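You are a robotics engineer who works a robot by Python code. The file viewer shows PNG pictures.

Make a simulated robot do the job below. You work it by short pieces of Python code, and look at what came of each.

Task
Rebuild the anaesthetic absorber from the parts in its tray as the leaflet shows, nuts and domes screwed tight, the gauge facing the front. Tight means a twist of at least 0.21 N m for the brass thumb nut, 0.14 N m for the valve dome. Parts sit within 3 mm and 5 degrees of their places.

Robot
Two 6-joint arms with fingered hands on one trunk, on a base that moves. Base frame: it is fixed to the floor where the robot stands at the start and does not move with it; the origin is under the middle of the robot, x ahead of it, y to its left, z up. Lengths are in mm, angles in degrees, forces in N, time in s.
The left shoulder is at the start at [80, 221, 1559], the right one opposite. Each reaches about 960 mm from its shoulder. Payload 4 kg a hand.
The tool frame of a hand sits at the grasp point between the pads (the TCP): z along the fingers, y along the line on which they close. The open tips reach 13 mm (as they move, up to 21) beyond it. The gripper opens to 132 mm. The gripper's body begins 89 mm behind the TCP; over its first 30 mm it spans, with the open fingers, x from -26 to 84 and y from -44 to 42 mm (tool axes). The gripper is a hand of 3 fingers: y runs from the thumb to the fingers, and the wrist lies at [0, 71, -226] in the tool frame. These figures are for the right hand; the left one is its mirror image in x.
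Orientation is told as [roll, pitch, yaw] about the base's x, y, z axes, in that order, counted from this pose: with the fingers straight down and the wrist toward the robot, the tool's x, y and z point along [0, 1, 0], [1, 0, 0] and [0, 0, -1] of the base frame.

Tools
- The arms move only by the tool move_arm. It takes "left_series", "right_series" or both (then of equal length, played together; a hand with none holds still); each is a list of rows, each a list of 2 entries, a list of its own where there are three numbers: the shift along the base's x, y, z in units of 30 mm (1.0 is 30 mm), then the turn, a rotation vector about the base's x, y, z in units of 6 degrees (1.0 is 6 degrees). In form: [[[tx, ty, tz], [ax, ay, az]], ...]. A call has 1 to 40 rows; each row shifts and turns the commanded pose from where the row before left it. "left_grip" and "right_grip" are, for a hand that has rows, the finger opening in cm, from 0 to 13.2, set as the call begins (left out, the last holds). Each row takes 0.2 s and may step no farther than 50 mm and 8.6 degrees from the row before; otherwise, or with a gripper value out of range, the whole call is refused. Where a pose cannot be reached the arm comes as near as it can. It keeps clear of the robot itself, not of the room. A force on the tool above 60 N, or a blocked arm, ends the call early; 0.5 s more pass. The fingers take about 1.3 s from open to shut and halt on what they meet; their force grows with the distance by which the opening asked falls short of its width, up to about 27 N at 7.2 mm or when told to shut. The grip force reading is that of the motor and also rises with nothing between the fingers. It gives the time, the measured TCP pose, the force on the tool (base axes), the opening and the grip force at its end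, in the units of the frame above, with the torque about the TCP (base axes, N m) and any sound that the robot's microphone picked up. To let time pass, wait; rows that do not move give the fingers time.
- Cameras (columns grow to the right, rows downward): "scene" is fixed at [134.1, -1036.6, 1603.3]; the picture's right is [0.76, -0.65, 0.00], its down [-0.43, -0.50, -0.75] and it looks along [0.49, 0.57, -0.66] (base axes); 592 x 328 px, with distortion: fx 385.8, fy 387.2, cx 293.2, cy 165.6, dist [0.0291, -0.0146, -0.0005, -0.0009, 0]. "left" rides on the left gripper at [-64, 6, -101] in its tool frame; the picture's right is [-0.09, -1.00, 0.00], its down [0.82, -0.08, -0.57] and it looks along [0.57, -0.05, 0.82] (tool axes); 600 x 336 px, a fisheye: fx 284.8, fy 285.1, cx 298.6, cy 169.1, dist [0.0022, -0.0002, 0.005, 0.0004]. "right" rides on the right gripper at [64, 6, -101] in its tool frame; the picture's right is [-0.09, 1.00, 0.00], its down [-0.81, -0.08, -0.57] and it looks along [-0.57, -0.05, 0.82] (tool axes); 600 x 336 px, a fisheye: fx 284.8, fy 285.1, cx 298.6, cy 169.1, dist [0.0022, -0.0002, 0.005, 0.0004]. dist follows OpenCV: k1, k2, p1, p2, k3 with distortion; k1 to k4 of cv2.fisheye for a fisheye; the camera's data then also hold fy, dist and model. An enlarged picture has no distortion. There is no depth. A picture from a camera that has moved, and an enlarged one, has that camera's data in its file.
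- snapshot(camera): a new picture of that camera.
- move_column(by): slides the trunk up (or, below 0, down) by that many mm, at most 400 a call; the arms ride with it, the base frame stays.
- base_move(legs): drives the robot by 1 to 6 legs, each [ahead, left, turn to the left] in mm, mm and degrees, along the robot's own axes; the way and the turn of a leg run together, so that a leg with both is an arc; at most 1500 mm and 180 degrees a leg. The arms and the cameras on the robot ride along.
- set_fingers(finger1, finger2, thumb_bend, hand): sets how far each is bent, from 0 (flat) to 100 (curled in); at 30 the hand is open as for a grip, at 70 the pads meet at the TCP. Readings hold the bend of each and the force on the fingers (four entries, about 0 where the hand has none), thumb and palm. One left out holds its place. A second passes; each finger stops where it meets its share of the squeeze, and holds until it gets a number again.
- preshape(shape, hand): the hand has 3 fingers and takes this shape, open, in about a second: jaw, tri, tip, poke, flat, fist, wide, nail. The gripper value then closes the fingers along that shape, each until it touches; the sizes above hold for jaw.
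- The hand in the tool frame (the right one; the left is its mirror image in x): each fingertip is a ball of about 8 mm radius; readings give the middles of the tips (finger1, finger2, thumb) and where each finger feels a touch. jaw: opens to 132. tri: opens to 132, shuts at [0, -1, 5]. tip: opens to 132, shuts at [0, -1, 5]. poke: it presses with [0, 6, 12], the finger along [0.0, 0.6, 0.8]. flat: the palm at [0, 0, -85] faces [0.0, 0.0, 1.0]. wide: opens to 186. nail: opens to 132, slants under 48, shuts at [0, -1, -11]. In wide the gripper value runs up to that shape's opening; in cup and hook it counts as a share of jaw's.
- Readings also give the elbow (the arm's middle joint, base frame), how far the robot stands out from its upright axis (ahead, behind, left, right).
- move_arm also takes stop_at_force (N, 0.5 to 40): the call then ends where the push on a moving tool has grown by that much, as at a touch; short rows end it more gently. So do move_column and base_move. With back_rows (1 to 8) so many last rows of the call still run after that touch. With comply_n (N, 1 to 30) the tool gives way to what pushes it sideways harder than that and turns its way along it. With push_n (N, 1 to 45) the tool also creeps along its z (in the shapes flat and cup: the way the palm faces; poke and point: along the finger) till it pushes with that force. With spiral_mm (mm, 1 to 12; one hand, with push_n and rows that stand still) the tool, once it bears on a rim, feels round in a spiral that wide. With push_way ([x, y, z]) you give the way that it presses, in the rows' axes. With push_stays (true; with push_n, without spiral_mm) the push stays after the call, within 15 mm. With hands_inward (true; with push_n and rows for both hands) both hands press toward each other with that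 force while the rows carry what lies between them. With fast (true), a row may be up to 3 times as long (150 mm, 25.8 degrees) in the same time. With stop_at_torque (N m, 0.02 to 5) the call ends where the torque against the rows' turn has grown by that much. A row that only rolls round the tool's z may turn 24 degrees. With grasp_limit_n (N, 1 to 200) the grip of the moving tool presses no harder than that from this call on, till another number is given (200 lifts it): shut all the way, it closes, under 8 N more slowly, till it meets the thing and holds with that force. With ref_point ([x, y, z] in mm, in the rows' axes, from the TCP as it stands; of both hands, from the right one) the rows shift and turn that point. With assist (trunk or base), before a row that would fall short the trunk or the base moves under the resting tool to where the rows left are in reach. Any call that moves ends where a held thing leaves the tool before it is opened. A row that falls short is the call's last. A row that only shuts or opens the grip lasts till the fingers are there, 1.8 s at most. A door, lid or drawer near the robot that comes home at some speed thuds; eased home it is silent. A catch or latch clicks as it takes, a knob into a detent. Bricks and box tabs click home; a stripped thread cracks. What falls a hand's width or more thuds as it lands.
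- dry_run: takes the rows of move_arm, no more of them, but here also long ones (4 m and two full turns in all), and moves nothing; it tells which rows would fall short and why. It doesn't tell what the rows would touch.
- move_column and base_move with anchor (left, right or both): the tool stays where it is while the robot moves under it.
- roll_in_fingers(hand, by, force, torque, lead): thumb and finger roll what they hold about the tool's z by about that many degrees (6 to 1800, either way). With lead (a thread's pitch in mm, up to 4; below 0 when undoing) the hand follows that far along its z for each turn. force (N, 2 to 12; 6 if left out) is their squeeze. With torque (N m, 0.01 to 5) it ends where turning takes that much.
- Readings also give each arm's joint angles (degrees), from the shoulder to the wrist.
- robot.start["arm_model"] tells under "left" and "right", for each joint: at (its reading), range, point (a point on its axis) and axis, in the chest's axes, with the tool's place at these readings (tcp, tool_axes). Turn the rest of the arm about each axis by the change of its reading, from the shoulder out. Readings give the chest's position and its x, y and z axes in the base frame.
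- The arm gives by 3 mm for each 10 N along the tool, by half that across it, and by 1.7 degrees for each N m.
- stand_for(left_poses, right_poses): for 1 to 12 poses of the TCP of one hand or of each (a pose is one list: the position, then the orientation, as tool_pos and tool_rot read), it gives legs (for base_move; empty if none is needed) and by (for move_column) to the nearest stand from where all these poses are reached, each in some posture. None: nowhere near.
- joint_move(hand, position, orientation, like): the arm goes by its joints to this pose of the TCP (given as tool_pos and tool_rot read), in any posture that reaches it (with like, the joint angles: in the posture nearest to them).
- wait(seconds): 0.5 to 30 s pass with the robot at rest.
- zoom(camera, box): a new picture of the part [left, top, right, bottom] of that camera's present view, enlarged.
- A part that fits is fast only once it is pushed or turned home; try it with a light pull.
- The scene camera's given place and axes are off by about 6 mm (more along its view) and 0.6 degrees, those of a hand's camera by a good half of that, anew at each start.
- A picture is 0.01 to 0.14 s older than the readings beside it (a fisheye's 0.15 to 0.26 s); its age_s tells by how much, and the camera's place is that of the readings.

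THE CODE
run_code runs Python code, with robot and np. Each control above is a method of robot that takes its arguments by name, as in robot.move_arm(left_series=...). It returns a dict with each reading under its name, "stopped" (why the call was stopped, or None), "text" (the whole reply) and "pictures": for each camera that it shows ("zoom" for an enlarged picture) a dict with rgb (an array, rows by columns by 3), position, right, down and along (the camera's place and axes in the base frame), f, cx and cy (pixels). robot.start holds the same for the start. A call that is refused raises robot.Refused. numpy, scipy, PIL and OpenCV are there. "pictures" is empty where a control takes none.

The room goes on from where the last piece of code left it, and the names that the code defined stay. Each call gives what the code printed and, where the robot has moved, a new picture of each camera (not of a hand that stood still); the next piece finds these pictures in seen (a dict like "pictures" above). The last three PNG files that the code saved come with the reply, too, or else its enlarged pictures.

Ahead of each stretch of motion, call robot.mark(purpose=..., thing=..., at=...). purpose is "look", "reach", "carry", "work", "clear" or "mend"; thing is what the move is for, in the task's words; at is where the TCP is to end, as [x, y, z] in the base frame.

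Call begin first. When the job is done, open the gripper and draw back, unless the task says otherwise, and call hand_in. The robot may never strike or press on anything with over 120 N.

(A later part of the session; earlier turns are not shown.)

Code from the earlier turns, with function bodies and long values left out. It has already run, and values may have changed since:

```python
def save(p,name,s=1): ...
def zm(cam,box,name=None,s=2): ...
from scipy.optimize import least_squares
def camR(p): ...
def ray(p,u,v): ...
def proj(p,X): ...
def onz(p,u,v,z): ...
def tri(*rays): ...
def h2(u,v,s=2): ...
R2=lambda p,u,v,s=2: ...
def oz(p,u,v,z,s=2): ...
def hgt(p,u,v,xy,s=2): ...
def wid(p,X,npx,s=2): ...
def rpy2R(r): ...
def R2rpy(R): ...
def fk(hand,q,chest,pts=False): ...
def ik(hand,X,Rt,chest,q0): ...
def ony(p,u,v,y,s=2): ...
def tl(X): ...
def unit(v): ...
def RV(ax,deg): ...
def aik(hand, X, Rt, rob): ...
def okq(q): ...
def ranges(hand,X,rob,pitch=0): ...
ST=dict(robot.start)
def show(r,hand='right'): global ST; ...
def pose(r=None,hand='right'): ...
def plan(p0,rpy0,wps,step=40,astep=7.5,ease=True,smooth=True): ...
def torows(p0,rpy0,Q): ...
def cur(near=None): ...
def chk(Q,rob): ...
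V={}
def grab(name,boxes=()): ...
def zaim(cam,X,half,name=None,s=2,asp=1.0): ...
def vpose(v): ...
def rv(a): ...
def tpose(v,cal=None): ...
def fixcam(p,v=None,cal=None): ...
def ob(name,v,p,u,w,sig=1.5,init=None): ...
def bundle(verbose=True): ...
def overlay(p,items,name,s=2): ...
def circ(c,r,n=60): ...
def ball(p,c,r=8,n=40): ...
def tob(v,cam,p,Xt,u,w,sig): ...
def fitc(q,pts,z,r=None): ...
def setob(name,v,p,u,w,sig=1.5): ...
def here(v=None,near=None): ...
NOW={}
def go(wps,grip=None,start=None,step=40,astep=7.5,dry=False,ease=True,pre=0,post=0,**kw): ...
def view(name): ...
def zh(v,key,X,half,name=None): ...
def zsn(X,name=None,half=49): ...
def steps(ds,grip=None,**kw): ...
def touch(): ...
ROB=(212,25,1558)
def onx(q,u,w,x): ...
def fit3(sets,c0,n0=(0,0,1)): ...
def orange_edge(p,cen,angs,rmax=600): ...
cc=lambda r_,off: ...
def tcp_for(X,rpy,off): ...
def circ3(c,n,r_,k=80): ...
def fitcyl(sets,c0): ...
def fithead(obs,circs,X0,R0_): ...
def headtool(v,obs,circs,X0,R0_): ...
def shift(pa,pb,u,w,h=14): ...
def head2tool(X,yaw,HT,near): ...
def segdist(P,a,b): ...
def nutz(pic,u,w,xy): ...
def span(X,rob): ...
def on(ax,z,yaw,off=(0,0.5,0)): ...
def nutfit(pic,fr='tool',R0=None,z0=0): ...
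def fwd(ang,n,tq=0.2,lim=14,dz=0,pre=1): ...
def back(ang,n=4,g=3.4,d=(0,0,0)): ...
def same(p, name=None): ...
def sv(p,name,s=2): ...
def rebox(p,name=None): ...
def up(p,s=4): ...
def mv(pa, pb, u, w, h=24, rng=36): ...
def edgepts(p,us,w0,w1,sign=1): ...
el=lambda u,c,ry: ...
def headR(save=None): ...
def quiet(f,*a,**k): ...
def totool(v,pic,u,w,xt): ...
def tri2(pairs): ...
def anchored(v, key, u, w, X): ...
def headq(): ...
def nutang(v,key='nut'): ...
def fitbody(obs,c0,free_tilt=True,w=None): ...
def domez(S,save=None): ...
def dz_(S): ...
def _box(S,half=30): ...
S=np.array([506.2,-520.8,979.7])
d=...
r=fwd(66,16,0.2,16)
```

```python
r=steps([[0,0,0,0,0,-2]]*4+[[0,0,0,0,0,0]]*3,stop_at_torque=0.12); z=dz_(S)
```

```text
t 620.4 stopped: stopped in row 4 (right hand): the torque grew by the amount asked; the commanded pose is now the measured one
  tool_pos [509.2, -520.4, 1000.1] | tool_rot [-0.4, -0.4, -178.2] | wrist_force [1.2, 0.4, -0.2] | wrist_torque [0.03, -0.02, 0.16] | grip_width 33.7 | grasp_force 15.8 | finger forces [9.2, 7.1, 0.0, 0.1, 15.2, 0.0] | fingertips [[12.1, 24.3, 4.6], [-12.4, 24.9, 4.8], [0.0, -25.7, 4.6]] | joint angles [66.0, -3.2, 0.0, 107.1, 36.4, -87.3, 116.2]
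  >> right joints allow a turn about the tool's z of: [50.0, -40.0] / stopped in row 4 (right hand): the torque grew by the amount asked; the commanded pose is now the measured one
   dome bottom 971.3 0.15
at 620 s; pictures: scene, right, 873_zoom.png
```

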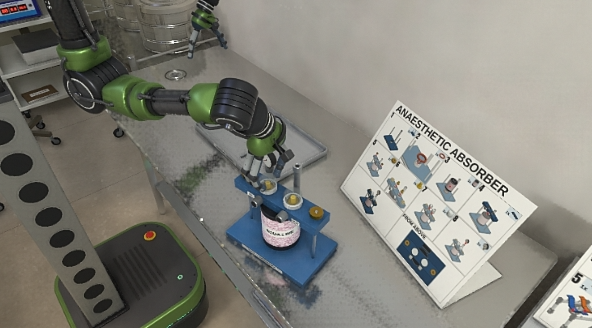

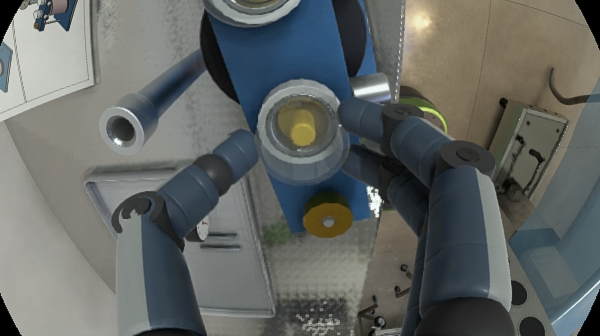

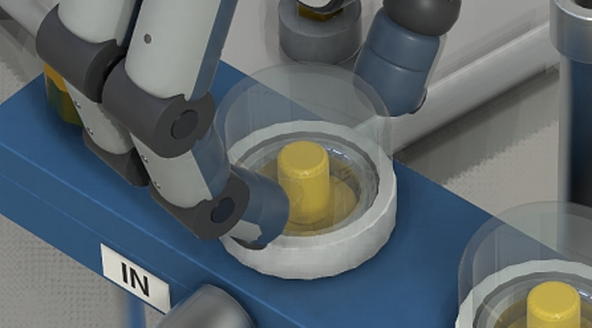

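```python
r=steps([[0,0,0,0,0,-1.5]]*3+[[0,0,0,0,0,0]]*3,stop_at_torque=0.2); z=dz_(S)
print([l for l in r['text'].split('\n') if 'mean' in l or 'sound' in l or 'hear' in l])
```

```text
t 622.0 stopped: None
  tool_pos [509.3, -520.3, 1000.0] | tool_rot [-0.4, -0.3, 177.7] | wrist_force [1.9, -1.4, -0.3] | wrist_torque [0.01, -0.06, 0.25] | grip_width 33.7 | grasp_force 16.5 | finger forces [10.0, 6.1, 0.0, 0.0, 15.5, 0.1] | fingertips [[12.1, 24.3, 4.6], [-12.4, 24.9, 4.8], [0.0, -25.7, 4.6]] | joint angles [65.6, -3.8, 0.0, 107.8, 35.1, -85.0, 119.7]
  >> right joints allow a turn about the tool's z of: [40.0, -50.0]
   dome bottom 971.25 0.13
['left_mean force: [-0.01, -0.37, 0.34]', 'right_mean force: [1.58, -1.82, 0.07]']
at 622 s; pictures: scene, right, 876_zoom.png
```

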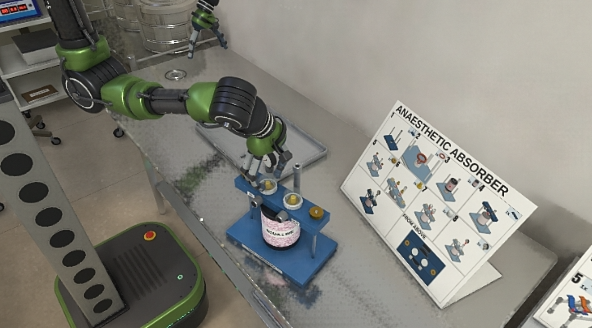

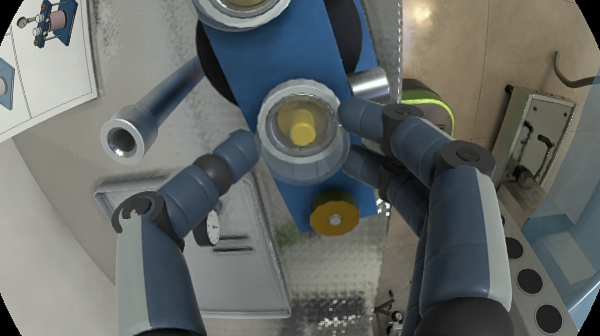

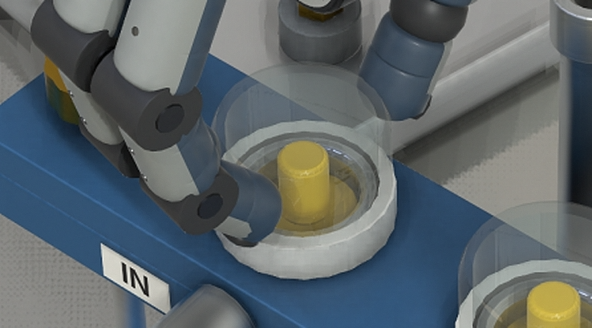

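```python
view('v92'); zh('v92','post',np.array([574.1,-546.3,1018]),40,'a.png')
zm('scene',[405,200,490,250],'b.png'); V['v92']['scene']=zsn(np.array([655,-328,845]),'c.png',25)
```

```text
v92 pose [ 508.4 -521.1 1000.6] [ -0.4  -0.4 177.8]
at 622 s; pictures: a.png, b.png, c.png
```

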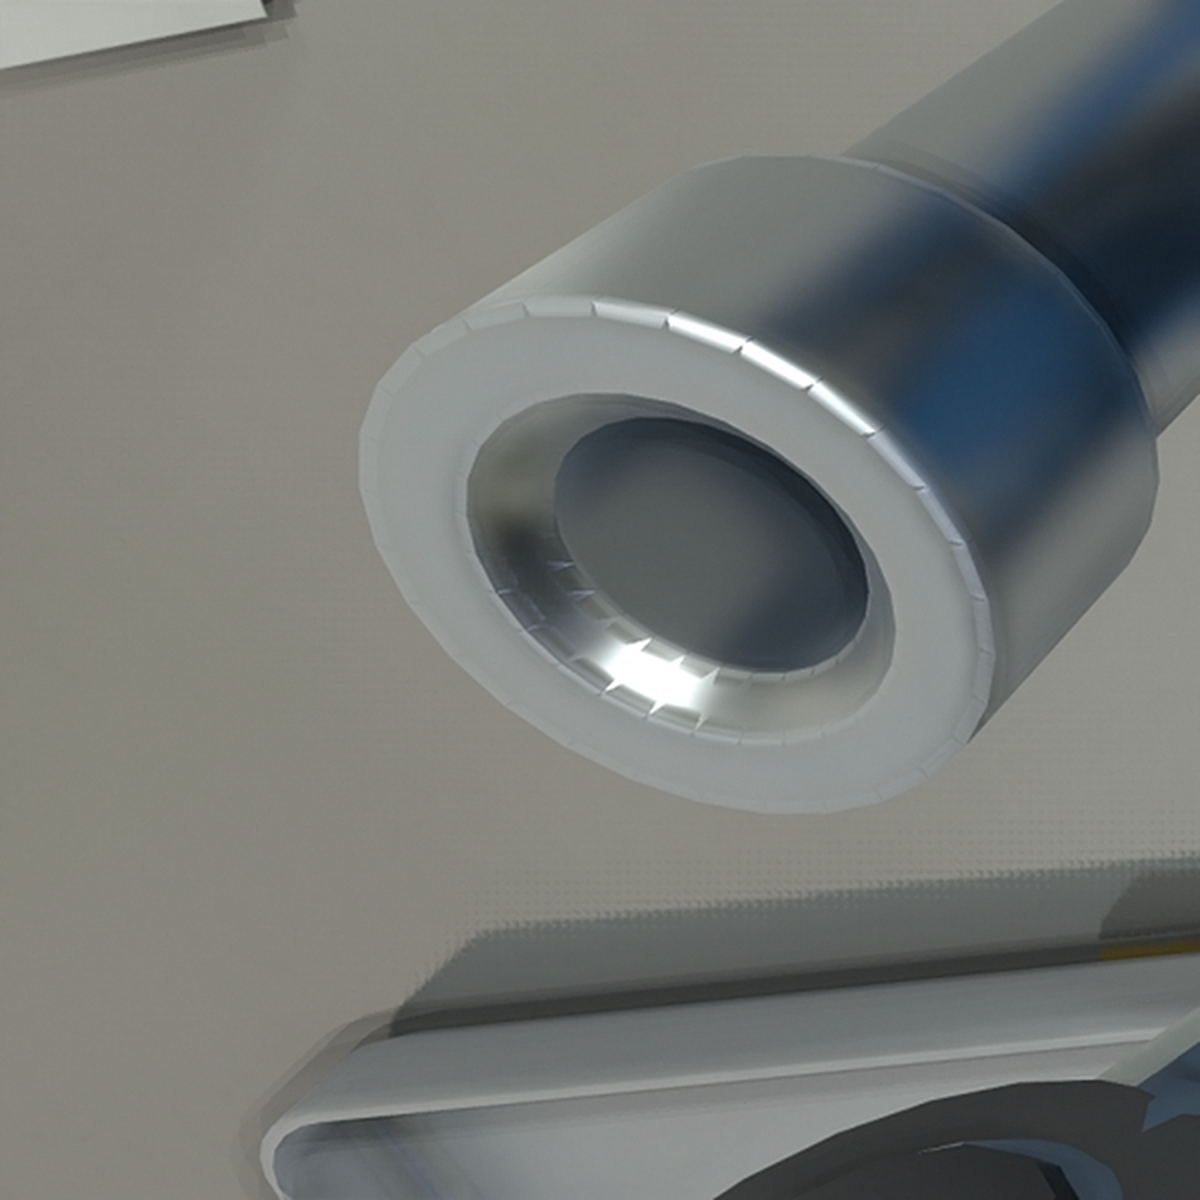

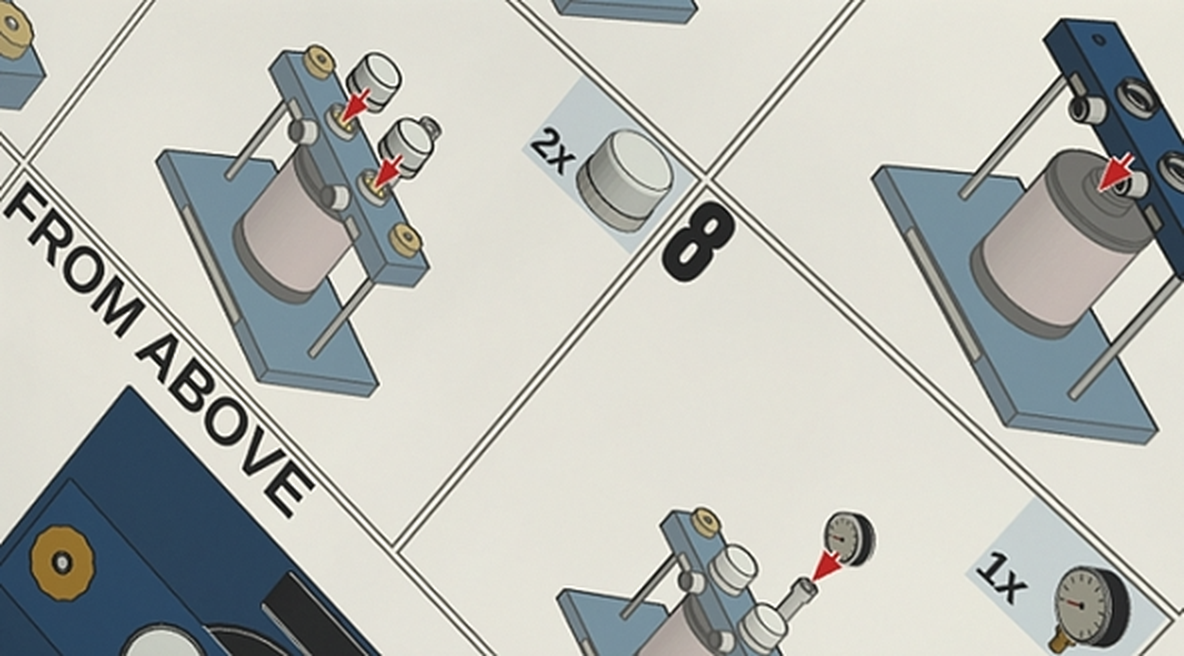

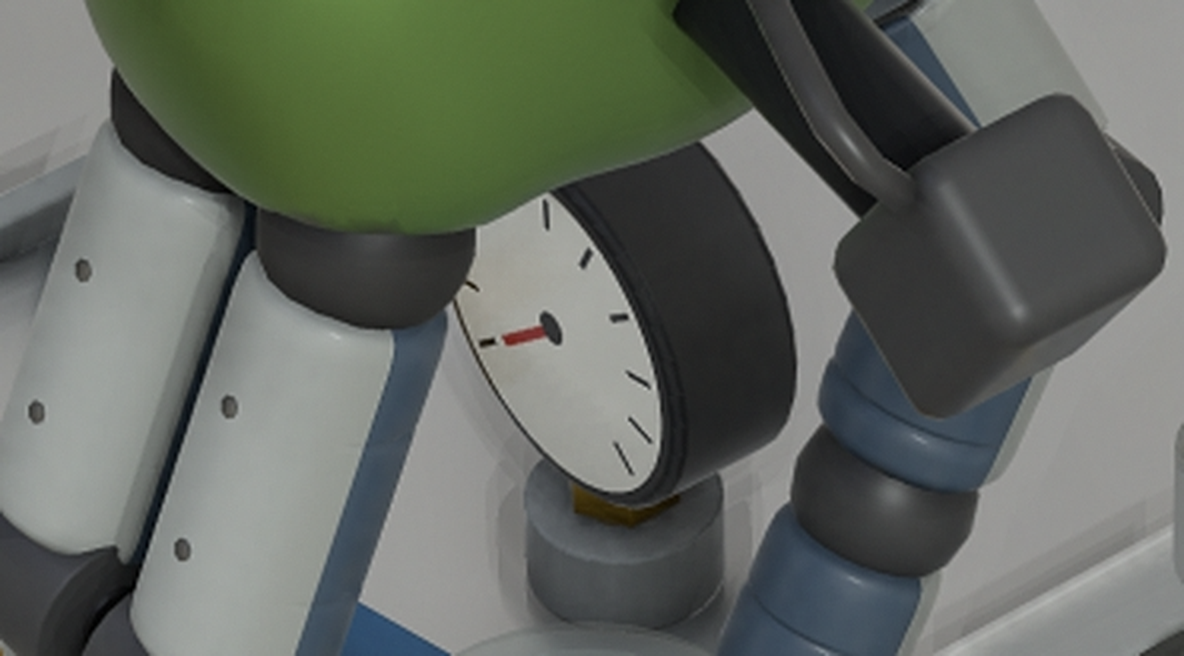

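```python
print(NOW['pose'])
print(ranges('right',np.array([657,-329,860.]),ROB)); print(ranges('right',np.array([657,-329,915.]),ROB)); print(ranges('right',np.array([574,-546,1060.]),ROB)); print(ranges('right',np.array([574,-546,1095.]),ROB))
```

```text
(array([ 509.2, -520.4, 1000.1]), array([  -0.4,   -0.4, -182.7]))
[(-180, -46), (6, 154), (166, 180)]
[(-180, -78), (38, 152), (168, 180)]
[(-180, -138), (36, 120), (138, 180)]
[(-180, -146), (44, 118), (140, 180)]
at 622 s; pictures: none, as the robot has not moved
```

```python
W=[([508.5,-520,1022],[0,0,-182]),([530,-480,1036],[0,0,-181]),([610,-385,1000],[0,0,-180]),([652,-335,945],[0,0,-180]),([657,-329,912],[0,0,-180])]
go(W,dry=True,pre=2)
```

```text
[ 509. -520. 1018.   -0.   -0. -182.] [ 65.  -3.   0. 110.  35. -87. 121.] 474 
[ 521. -495. 1034.    0.    0. -181.] [ 62.  -5.   0. 115.  34. -88. 125.] 451 
[ 541. -465. 1035.    0.    0. -181.] [ 56.  -8.   0. 117.  32. -85. 129.] 439 
[ 563. -438. 1028.    0.    0. -180.] [ 50.  -9.   0. 117.  30. -81. 133.] 438 
[ 585. -413. 1016.    0.    0. -180.] [ 44. -10.   0. 116.  27. -77. 137.] 444 
[ 607. -388. 1002.    0.    0. -180.] [ 38. -10.   0. 114.  24. -72. 141.] 455 
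[ 628. -364.  985.    0.    0. -180.] [ 32. -10.   0. 111.  22. -67. 145.] 470 
[ 645. -343.  961.    0.    0. -180.] [ 27.  -9.   0. 107.  19. -62. 149.] 490 
[ 655. -331.  930.    0.    0. -180.] [ 25.  -9.   0. 101.  19. -56. 150.] 517 
[ 657. -329.  912.    0.    0. -180.] [ 24.  -8.   0.  97.  19. -53. 149.] 531 
12 every row is in reach
right fingertips at the last pose, as now bent (base frame): [[632.0, -341.0, 908.0], [631.0, -317.0, 908.0], [682.0, -329.0, 910.0]]
at 622 s; pictures: scene
```

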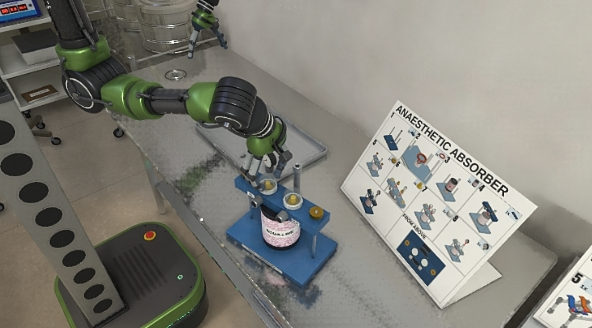

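```python
robot.mark(purpose='reach',thing='gauge',at=[657,-329,860])
go(W,grip=4.6,pre=2)
view('v93'); zh('v93','gauge',np.array([657,-329,850]),55,'a.png'); V['v93']['scene']=zsn(np.array([655,-328,850]),'b.png',25)
dz_(S)
V['v93']['scene_abs']=zsn(np.array([525,-558,985]),'c.png',55)
```

```text
t 625.8 stopped: None
  tool_pos [653.5, -328.6, 912.0] | tool_rot [0.0, 0.0, 179.6] | wrist_force [-0.8, -0.1, -0.1] | wrist_torque [0.0, 0.02, 0.02] | grip_width 45.1 | grasp_force 0.0 | finger forces [0.0, 0.0, 0.0, 0.0, 0.1, 0.1] | fingertips [[12.5, 30.5, 5.7], [-12.9, 31.0, 6.6], [0.2, -32.5, 3.9]] | joint angles [24.4, -9.0, 0.0, 98.1, 19.1, -53.0, 149.5]
  >> right joints allow a turn about the tool's z of: [10.0, -110.0]
  cmd [ 657. -329.  912.    0.    0. -180.]
v93 pose [ 653.5 -329.1  912.9] [ -0.   -0.  179.6]
   dome bottom 971.35 0.5
at 626 s; pictures: scene, right, a.png, b.png, c.png
```

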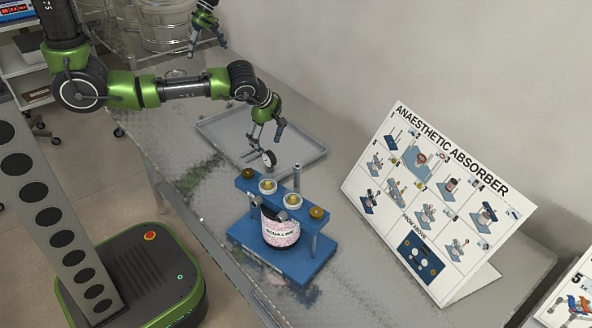

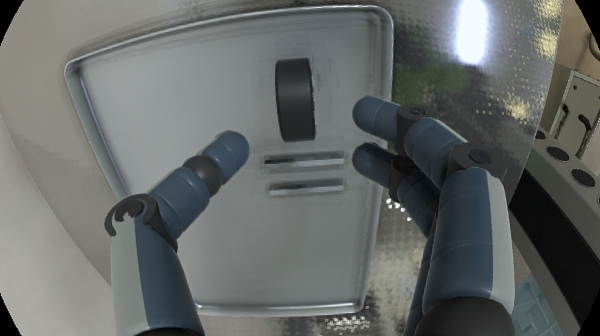

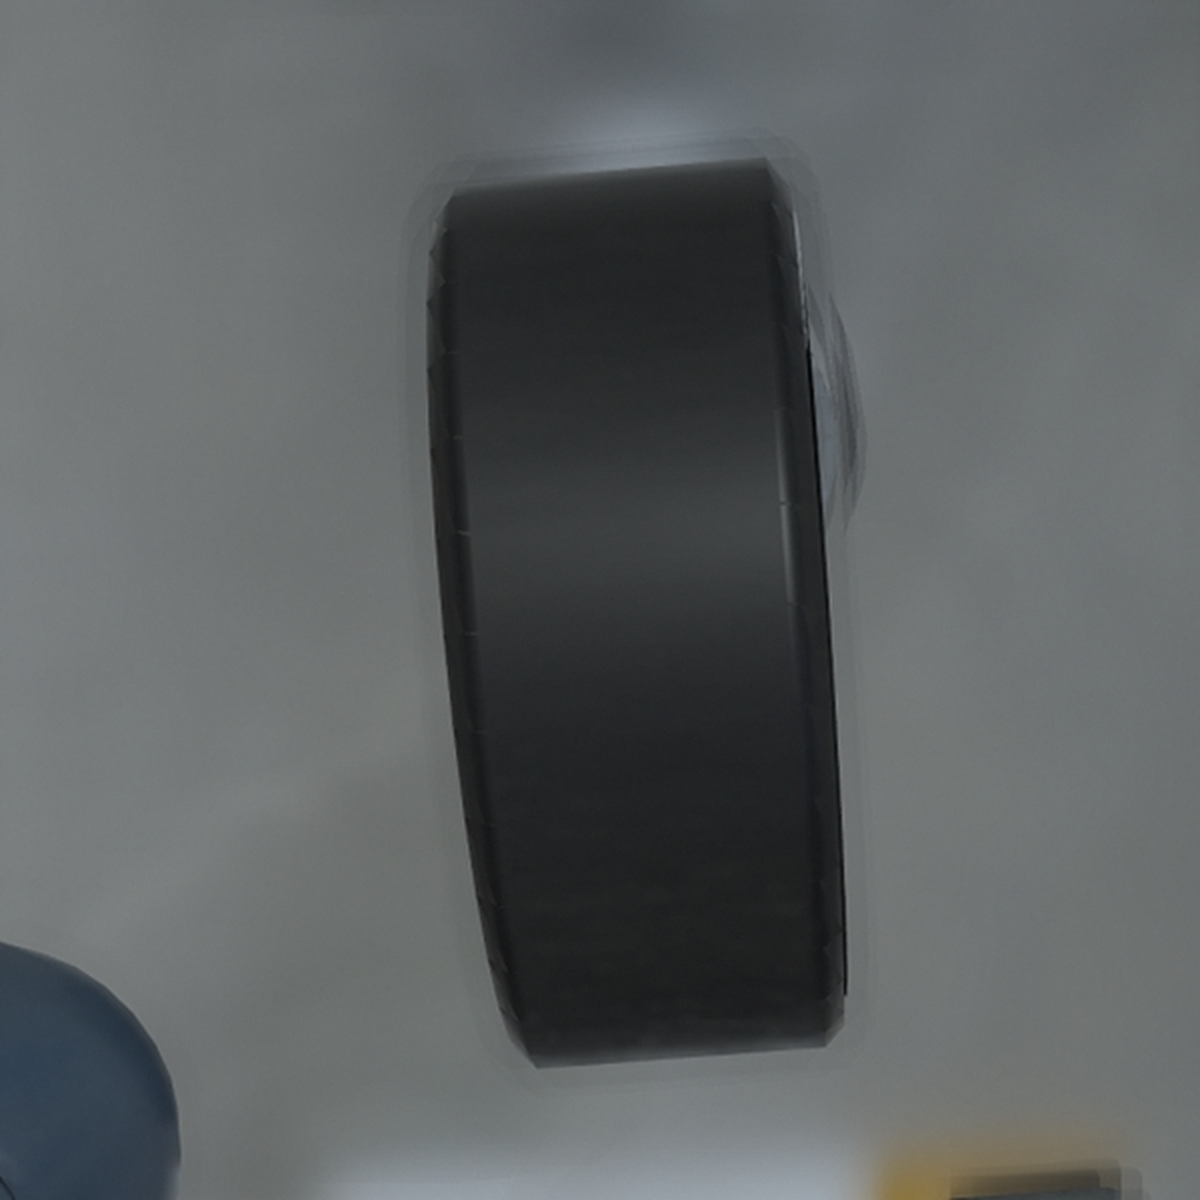

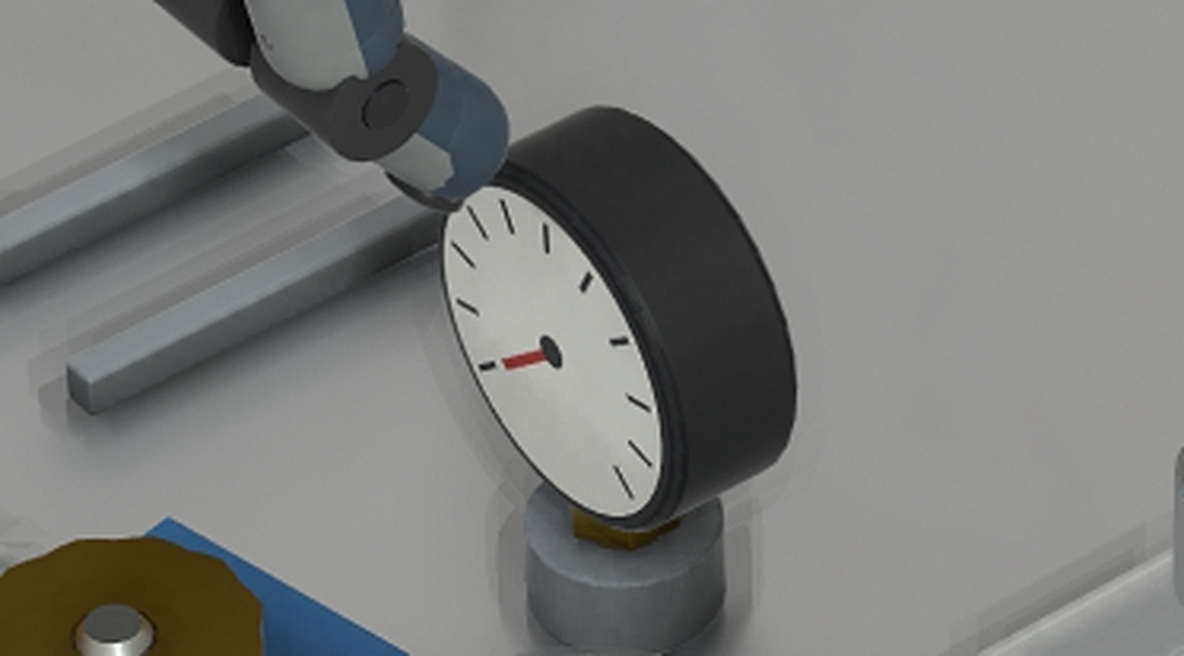

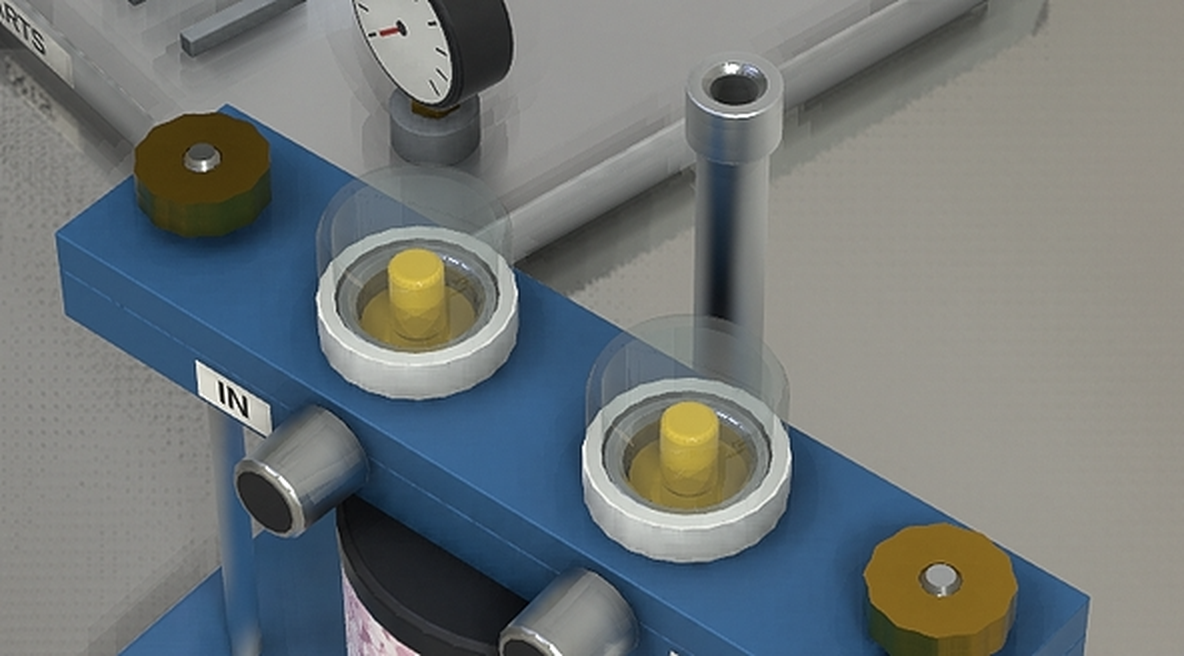

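```python
qh=fixcam(V['v93']['z']['gauge'],'v93'); qs=fixcam(V['v93']['scene'])
def circ3(C,a,r,n=720):
    a=unit(a); e1=unit(np.cross(a,[0,0,1.]) if abs(a[2])<.9 else np.cross(a,[1.,0,0])); e2=np.cross(e1,a); t=np.linspace(0,2*np.pi,n)
    return C+r*(np.cos(t)[:,None]*e1+np.sin(t)[:,None]*e2)
def dcurve(q,P,pts):
    uv=(proj(q,P)+.5)*2-.5; out=[]
    A=uv[:-1]; B=uv[1:]; AB=B-A
    sc=np.linalg.norm(P.mean(0)-q['position'])/q['f']/2
    for p in np.array(pts,float):
        t=np.clip(((p-A)*AB).sum(1)/(AB*AB).sum(1),0,1); D=A+t[:,None]*AB-p; d=np.linalg.norm(D,axis=1); i=d.argmin()
        out.append(d[i]*np.sign(AB[i,0]*D[i,1]-AB[i,1]*D[i,0])*sc)
    return np.array(out)
def dpt(q,X,p):
    sc=np.linalg.norm(X-q['position'])/q['f']/2
    return ((proj(q,X)[0]+.5)*2-.5-np.array(p))*sc
def axis(az,el): 
    az,el=np.radians([az,el]); return np.array([np.cos(az)*np.cos(el),np.sin(az)*np.cos(el),np.sin(el)])
hb=[(455,194),(447,240),(455,352),(463,440),(470,533),(478,633),(483,732),(492,825),(505,965),(538,1068)]
hf=[(765,157),(776,255),(778,410),(780,505),(787,602),(822,945),(826,1046)]
hd=[(808,350),(830,650),(846,993)]
sd=[(490,185),(445,240),(455,330),(520,450),(625,517),(660,460),(640,345),(570,225)]
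sb=[(603,106),(700,160),(770,270),(797,400),(785,455)]
def f(x):
    C=x[:3]; a=axis(x[3],x[4]); R,h,hd_,rd=x[5:9]
    return np.r_[dcurve(qh,circ3(C-a*h,a,R),hb),dcurve(qh,circ3(C+a*h,a,R),hf),dcurve(qh,circ3(C+a*hd_,a,rd),hd),
      dcurve(qs,circ3(C+a*hd_,a,rd),sd),dcurve(qs,circ3(C-a*h,a,R),sb),dpt(qs,C+a*hd_,(551,351))*2]
s=least_squares(f,[657,-329,852,180,0,25,8.5,10.3,22.5]); print(s.x.round(2),s.fun.round(2))
G0=s.x.copy()
print('holder',fitc(qs,[(526,520),(540,555),(580,578),(625,585),(680,572),(715,545),(722,515)],816))
```

```text
[ 655.  -330.   854.2  178.8    0.4   26.5    8.3   10.2   23.1] [ 0.1  0.4 -0.1 -0.4 -0.5 -0.5 -0.2 -0.   0.5  0.2 -0.  -0.  -0.1 -0.3 -0.2 -0.3 -0.2  0.1  0.4 -0.2 -0.3 -0.1  0.4  0.1 -0.  -0.3  0.1  0.6 -0.7
  0.5  0.6  0.1 -0.1  0.3 -0. ]
holder (array([ 657.8, -326.2,  816. ]), np.float64(12.77), 0.15, array([624.6, 518.9]))
at 626 s; pictures: none, as the robot has not moved
```

```python
go([([656,-329.5,880],[0,0,-181]),([656,-329.5,861],[0,0,-181])],step=16,stop_at_force=6)
view('v94'); zh('v94','gauge',np.array([655,-329,858]),80,'a.png'); V['v94']['scene']=zsn(np.array([655,-328,855]),'b.png',30)
```

```text
t 628.3 stopped: None
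  tool_pos [653.9, -328.1, 862.6] | tool_rot [0.1, 0.0, 178.8] | wrist_force [0.0, 0.2, 0.2] | wrist_torque [-0.02, 0.02, 0.0] | grip_width 45.1 | grasp_force 0.0 | finger forces [0.0, 0.1, 0.1, 0.1, 0.1, 0.0] | fingertips [[12.5, 30.5, 5.7], [-12.9, 31.0, 6.6], [0.2, -32.5, 3.9]] | joint angles [24.2, -7.7, 0.0, 88.4, 20.7, -44.7, 147.1]
  >> right joints allow a turn about the tool's z of: [10.0, -140.0]
  cmd [ 656.  -329.5  861.     0.     0.  -181. ]
v94 pose [ 653.5 -328.4  863.2] [  0.1  -0.  178.8]
at 628 s; pictures: scene, right, a.png, b.png
```

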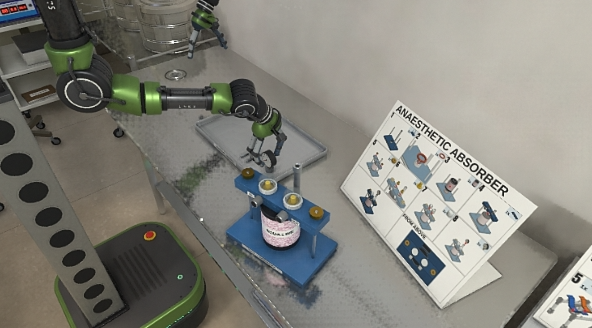

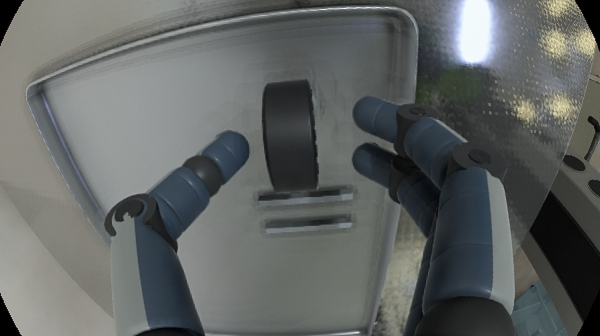

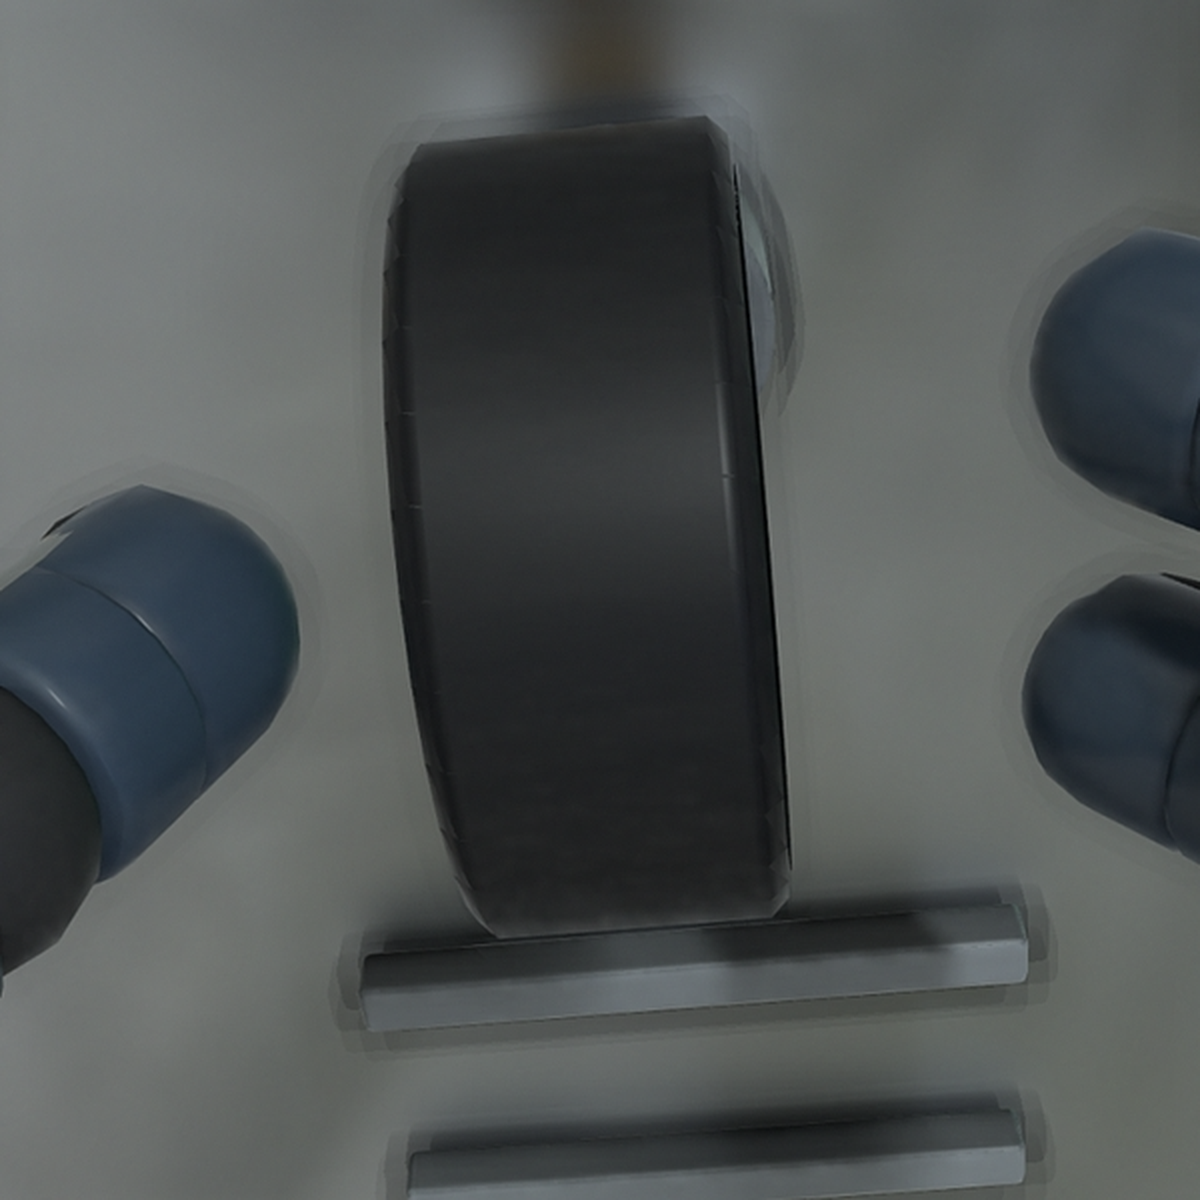

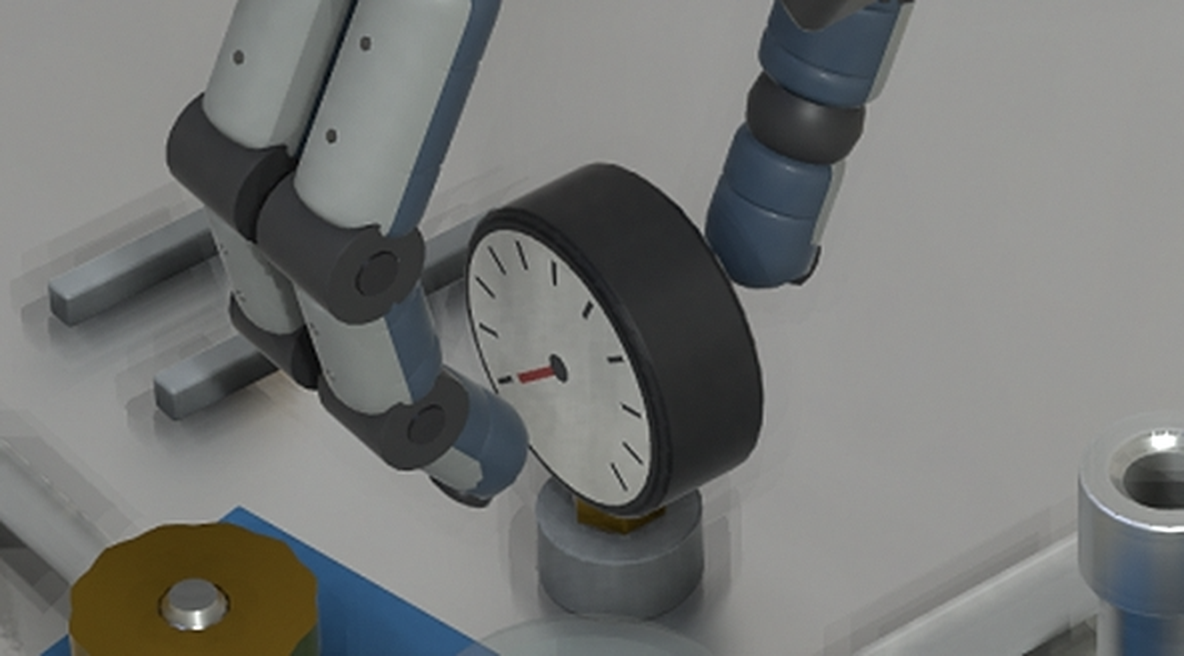

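```python
qh2=fixcam(V['v94']['z']['gauge'],'v94'); qs2=fixcam(V['v94']['scene'])
hb2=[(418,145),(405,245),(408,328),(413,412),(420,507),(431,601),(441,693),(452,775),(497,937)]
hf2=[(707,116),(719,385),(722,477),(728,560),(762,860),(772,918)]
hd2=[(736,170),(764,500),(791,865)]
sd2=[(502,229),(475,255),(470,300),(500,395),(560,478),(620,507),(648,475),(645,400),(610,315),(555,250)]
sb2=[(603,163),(680,200),(740,285),(763,390),(752,452)]
def f(x):
    C=x[:3]; a=axis(x[3],x[4]); R,h,hd_,rd=x[5:9]; D=np.r_[x[9:12]]
    return np.r_[dcurve(qh2,circ3(C-a*h,a,R),hb2),dcurve(qh2,circ3(C+a*h,a,R),hf2),dcurve(qh2,circ3(C+a*hd_,a,rd),hd2),
      dcurve(qs2,circ3(C+D+a*hd_,a,rd),sd2),dcurve(qs2,circ3(C+D-a*h,a,R),sb2),dpt(qs2,C+D+a*hd_,(558,367))*2,D*0.3]
s=least_squares(f,np.r_[G0,0,0,0]); print(s.x.round(2),s.fun.round(2))
X,R=tpose('v94'); print('tool',R.T@(s.x[:3]-X),R.T@axis(*s.x[3:5])); G1=s.x.copy()
```

```text
[ 656.6 -328.7  851.   178.6   -0.5   25.9    8.5   11.    23.3    0.8    0.5    1.2] [ 0.2  0.2 -0.1 -0.2 -0.2 -0.3 -0.2 -0.1  0.1 -0.3 -0.  -0.3 -0.3  0.1 -0.4 -0.5  0.2 -0.5 -0.3 -0.4  0.1  0.2  0.2  0.1 -0.3  0.1  0.4  0.1 -0.6
  0.7  1.  -0.3 -0.3  0.5  0.   0.2  0.1  0.4]
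tool [ 0.2 -3.2 12.2] [-0.  1.  0.]
at 628 s; pictures: none, as the robot has not moved
```

```python
r=steps([[1.2,0,-1.5],[0.8,0,-1.5],0,0,0,0],grip=0,grasp_limit_n=15)
view('v95'); zh('v95','gauge',np.array([656,-329,856]),80,'a.png'); V['v95']['scene']=zsn(np.array([655,-328,850]),'b.png',30)
```

```text
t 630.7 stopped: None
  tool_pos [656.6, -328.8, 859.4] | tool_rot [0.1, 0.0, 178.7] | wrist_force [-0.6, 0.6, -0.4] | wrist_torque [0.0, 0.08, -0.02] | grip_width 16.6 | grasp_force 15.2 | finger forces [7.3, 7.8, 0.1, 0.0, 14.3, 0.0] | fingertips [[12.1, 15.4, 4.9], [-12.1, 15.4, 4.8], [-0.4, -17.5, 3.0]] | joint angles [24.1, -7.2, 0.0, 87.2, 20.8, -44.1, 147.0]
  >> right joints allow a turn about the tool's z of: [10.0, -330.0]
v95 pose [ 655.5 -329.6  859. ] [  0.1  -0.  178.7]
at 631 s; pictures: scene, right, a.png, b.png
```

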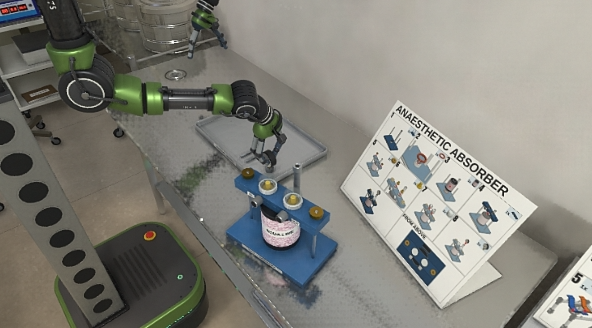

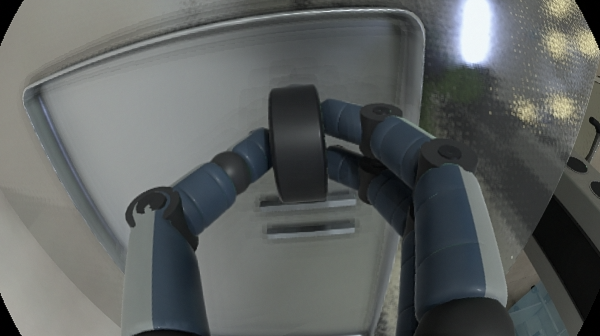

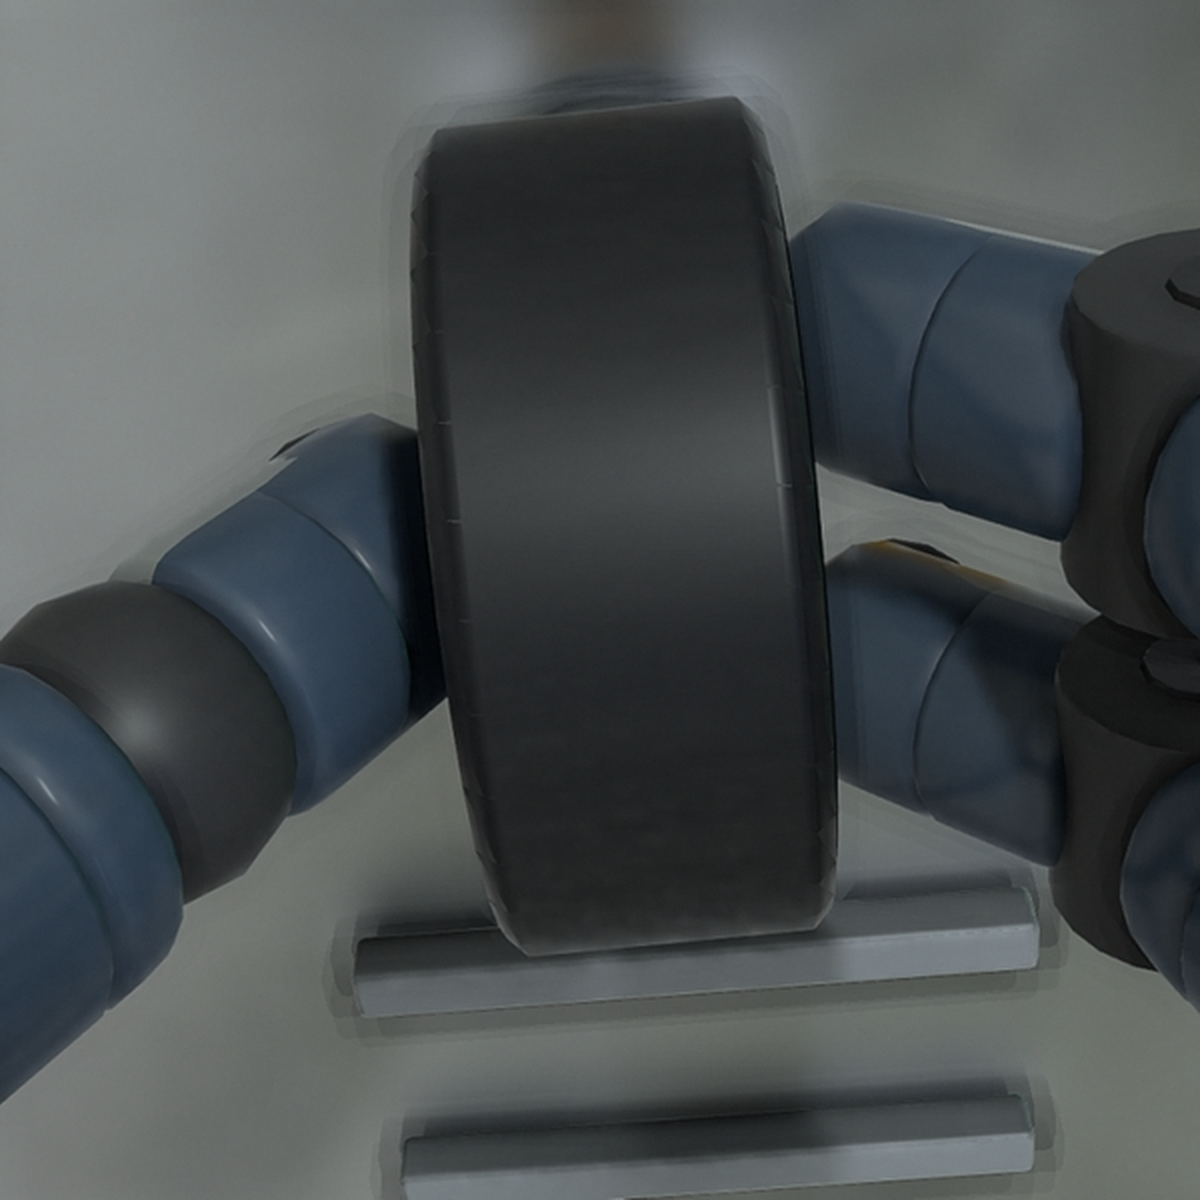

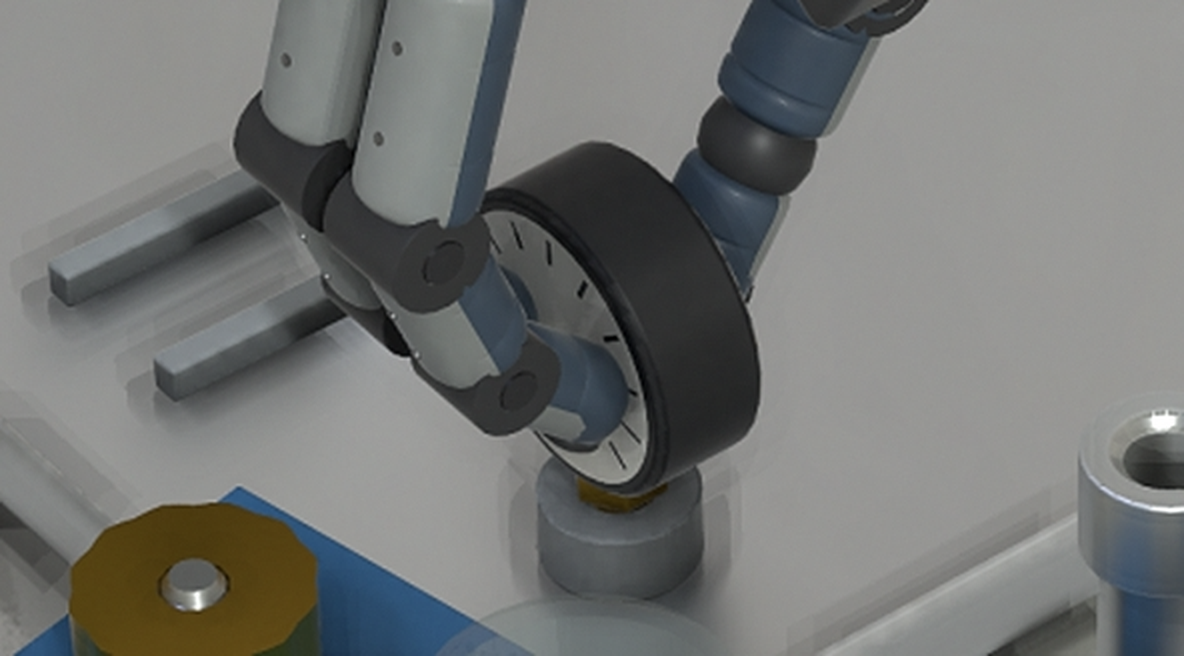

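```python
robot.mark(purpose='carry',thing='gauge',at=[574,-546,1060])
r=steps([3,5,7,9,10,6],stop_at_force=12)
view('v96'); zh('v96','gauge',np.array([656,-329,896]),80,'a.png'); V['v96']['scene']=zsn(np.array([655,-328,873]),'b.png',32)
```

```text
t 632.9 stopped: None
  tool_pos [656.3, -329.2, 899.3] | tool_rot [0.1, 0.0, 178.8] | wrist_force [0.2, -0.1, -0.1] | wrist_torque [-0.02, 0.01, -0.03] | grip_width 16.6 | grasp_force 14.9 | finger forces [6.9, 7.6, 0.1, 0.0, 14.5, 0.1] | fingertips [[12.1, 15.4, 4.9], [-12.1, 15.4, 4.8], [-0.4, -17.5, 3.0]] | joint angles [24.1, -8.6, 0.0, 95.5, 18.7, -50.5, 150.1]
  >> right joints allow a turn about the tool's z of: [10.0, -110.0]
v96 pose [ 655.8 -329.9  899.7] [  0.1   0.  178.8]
at 633 s; pictures: scene, right, a.png, b.png
```

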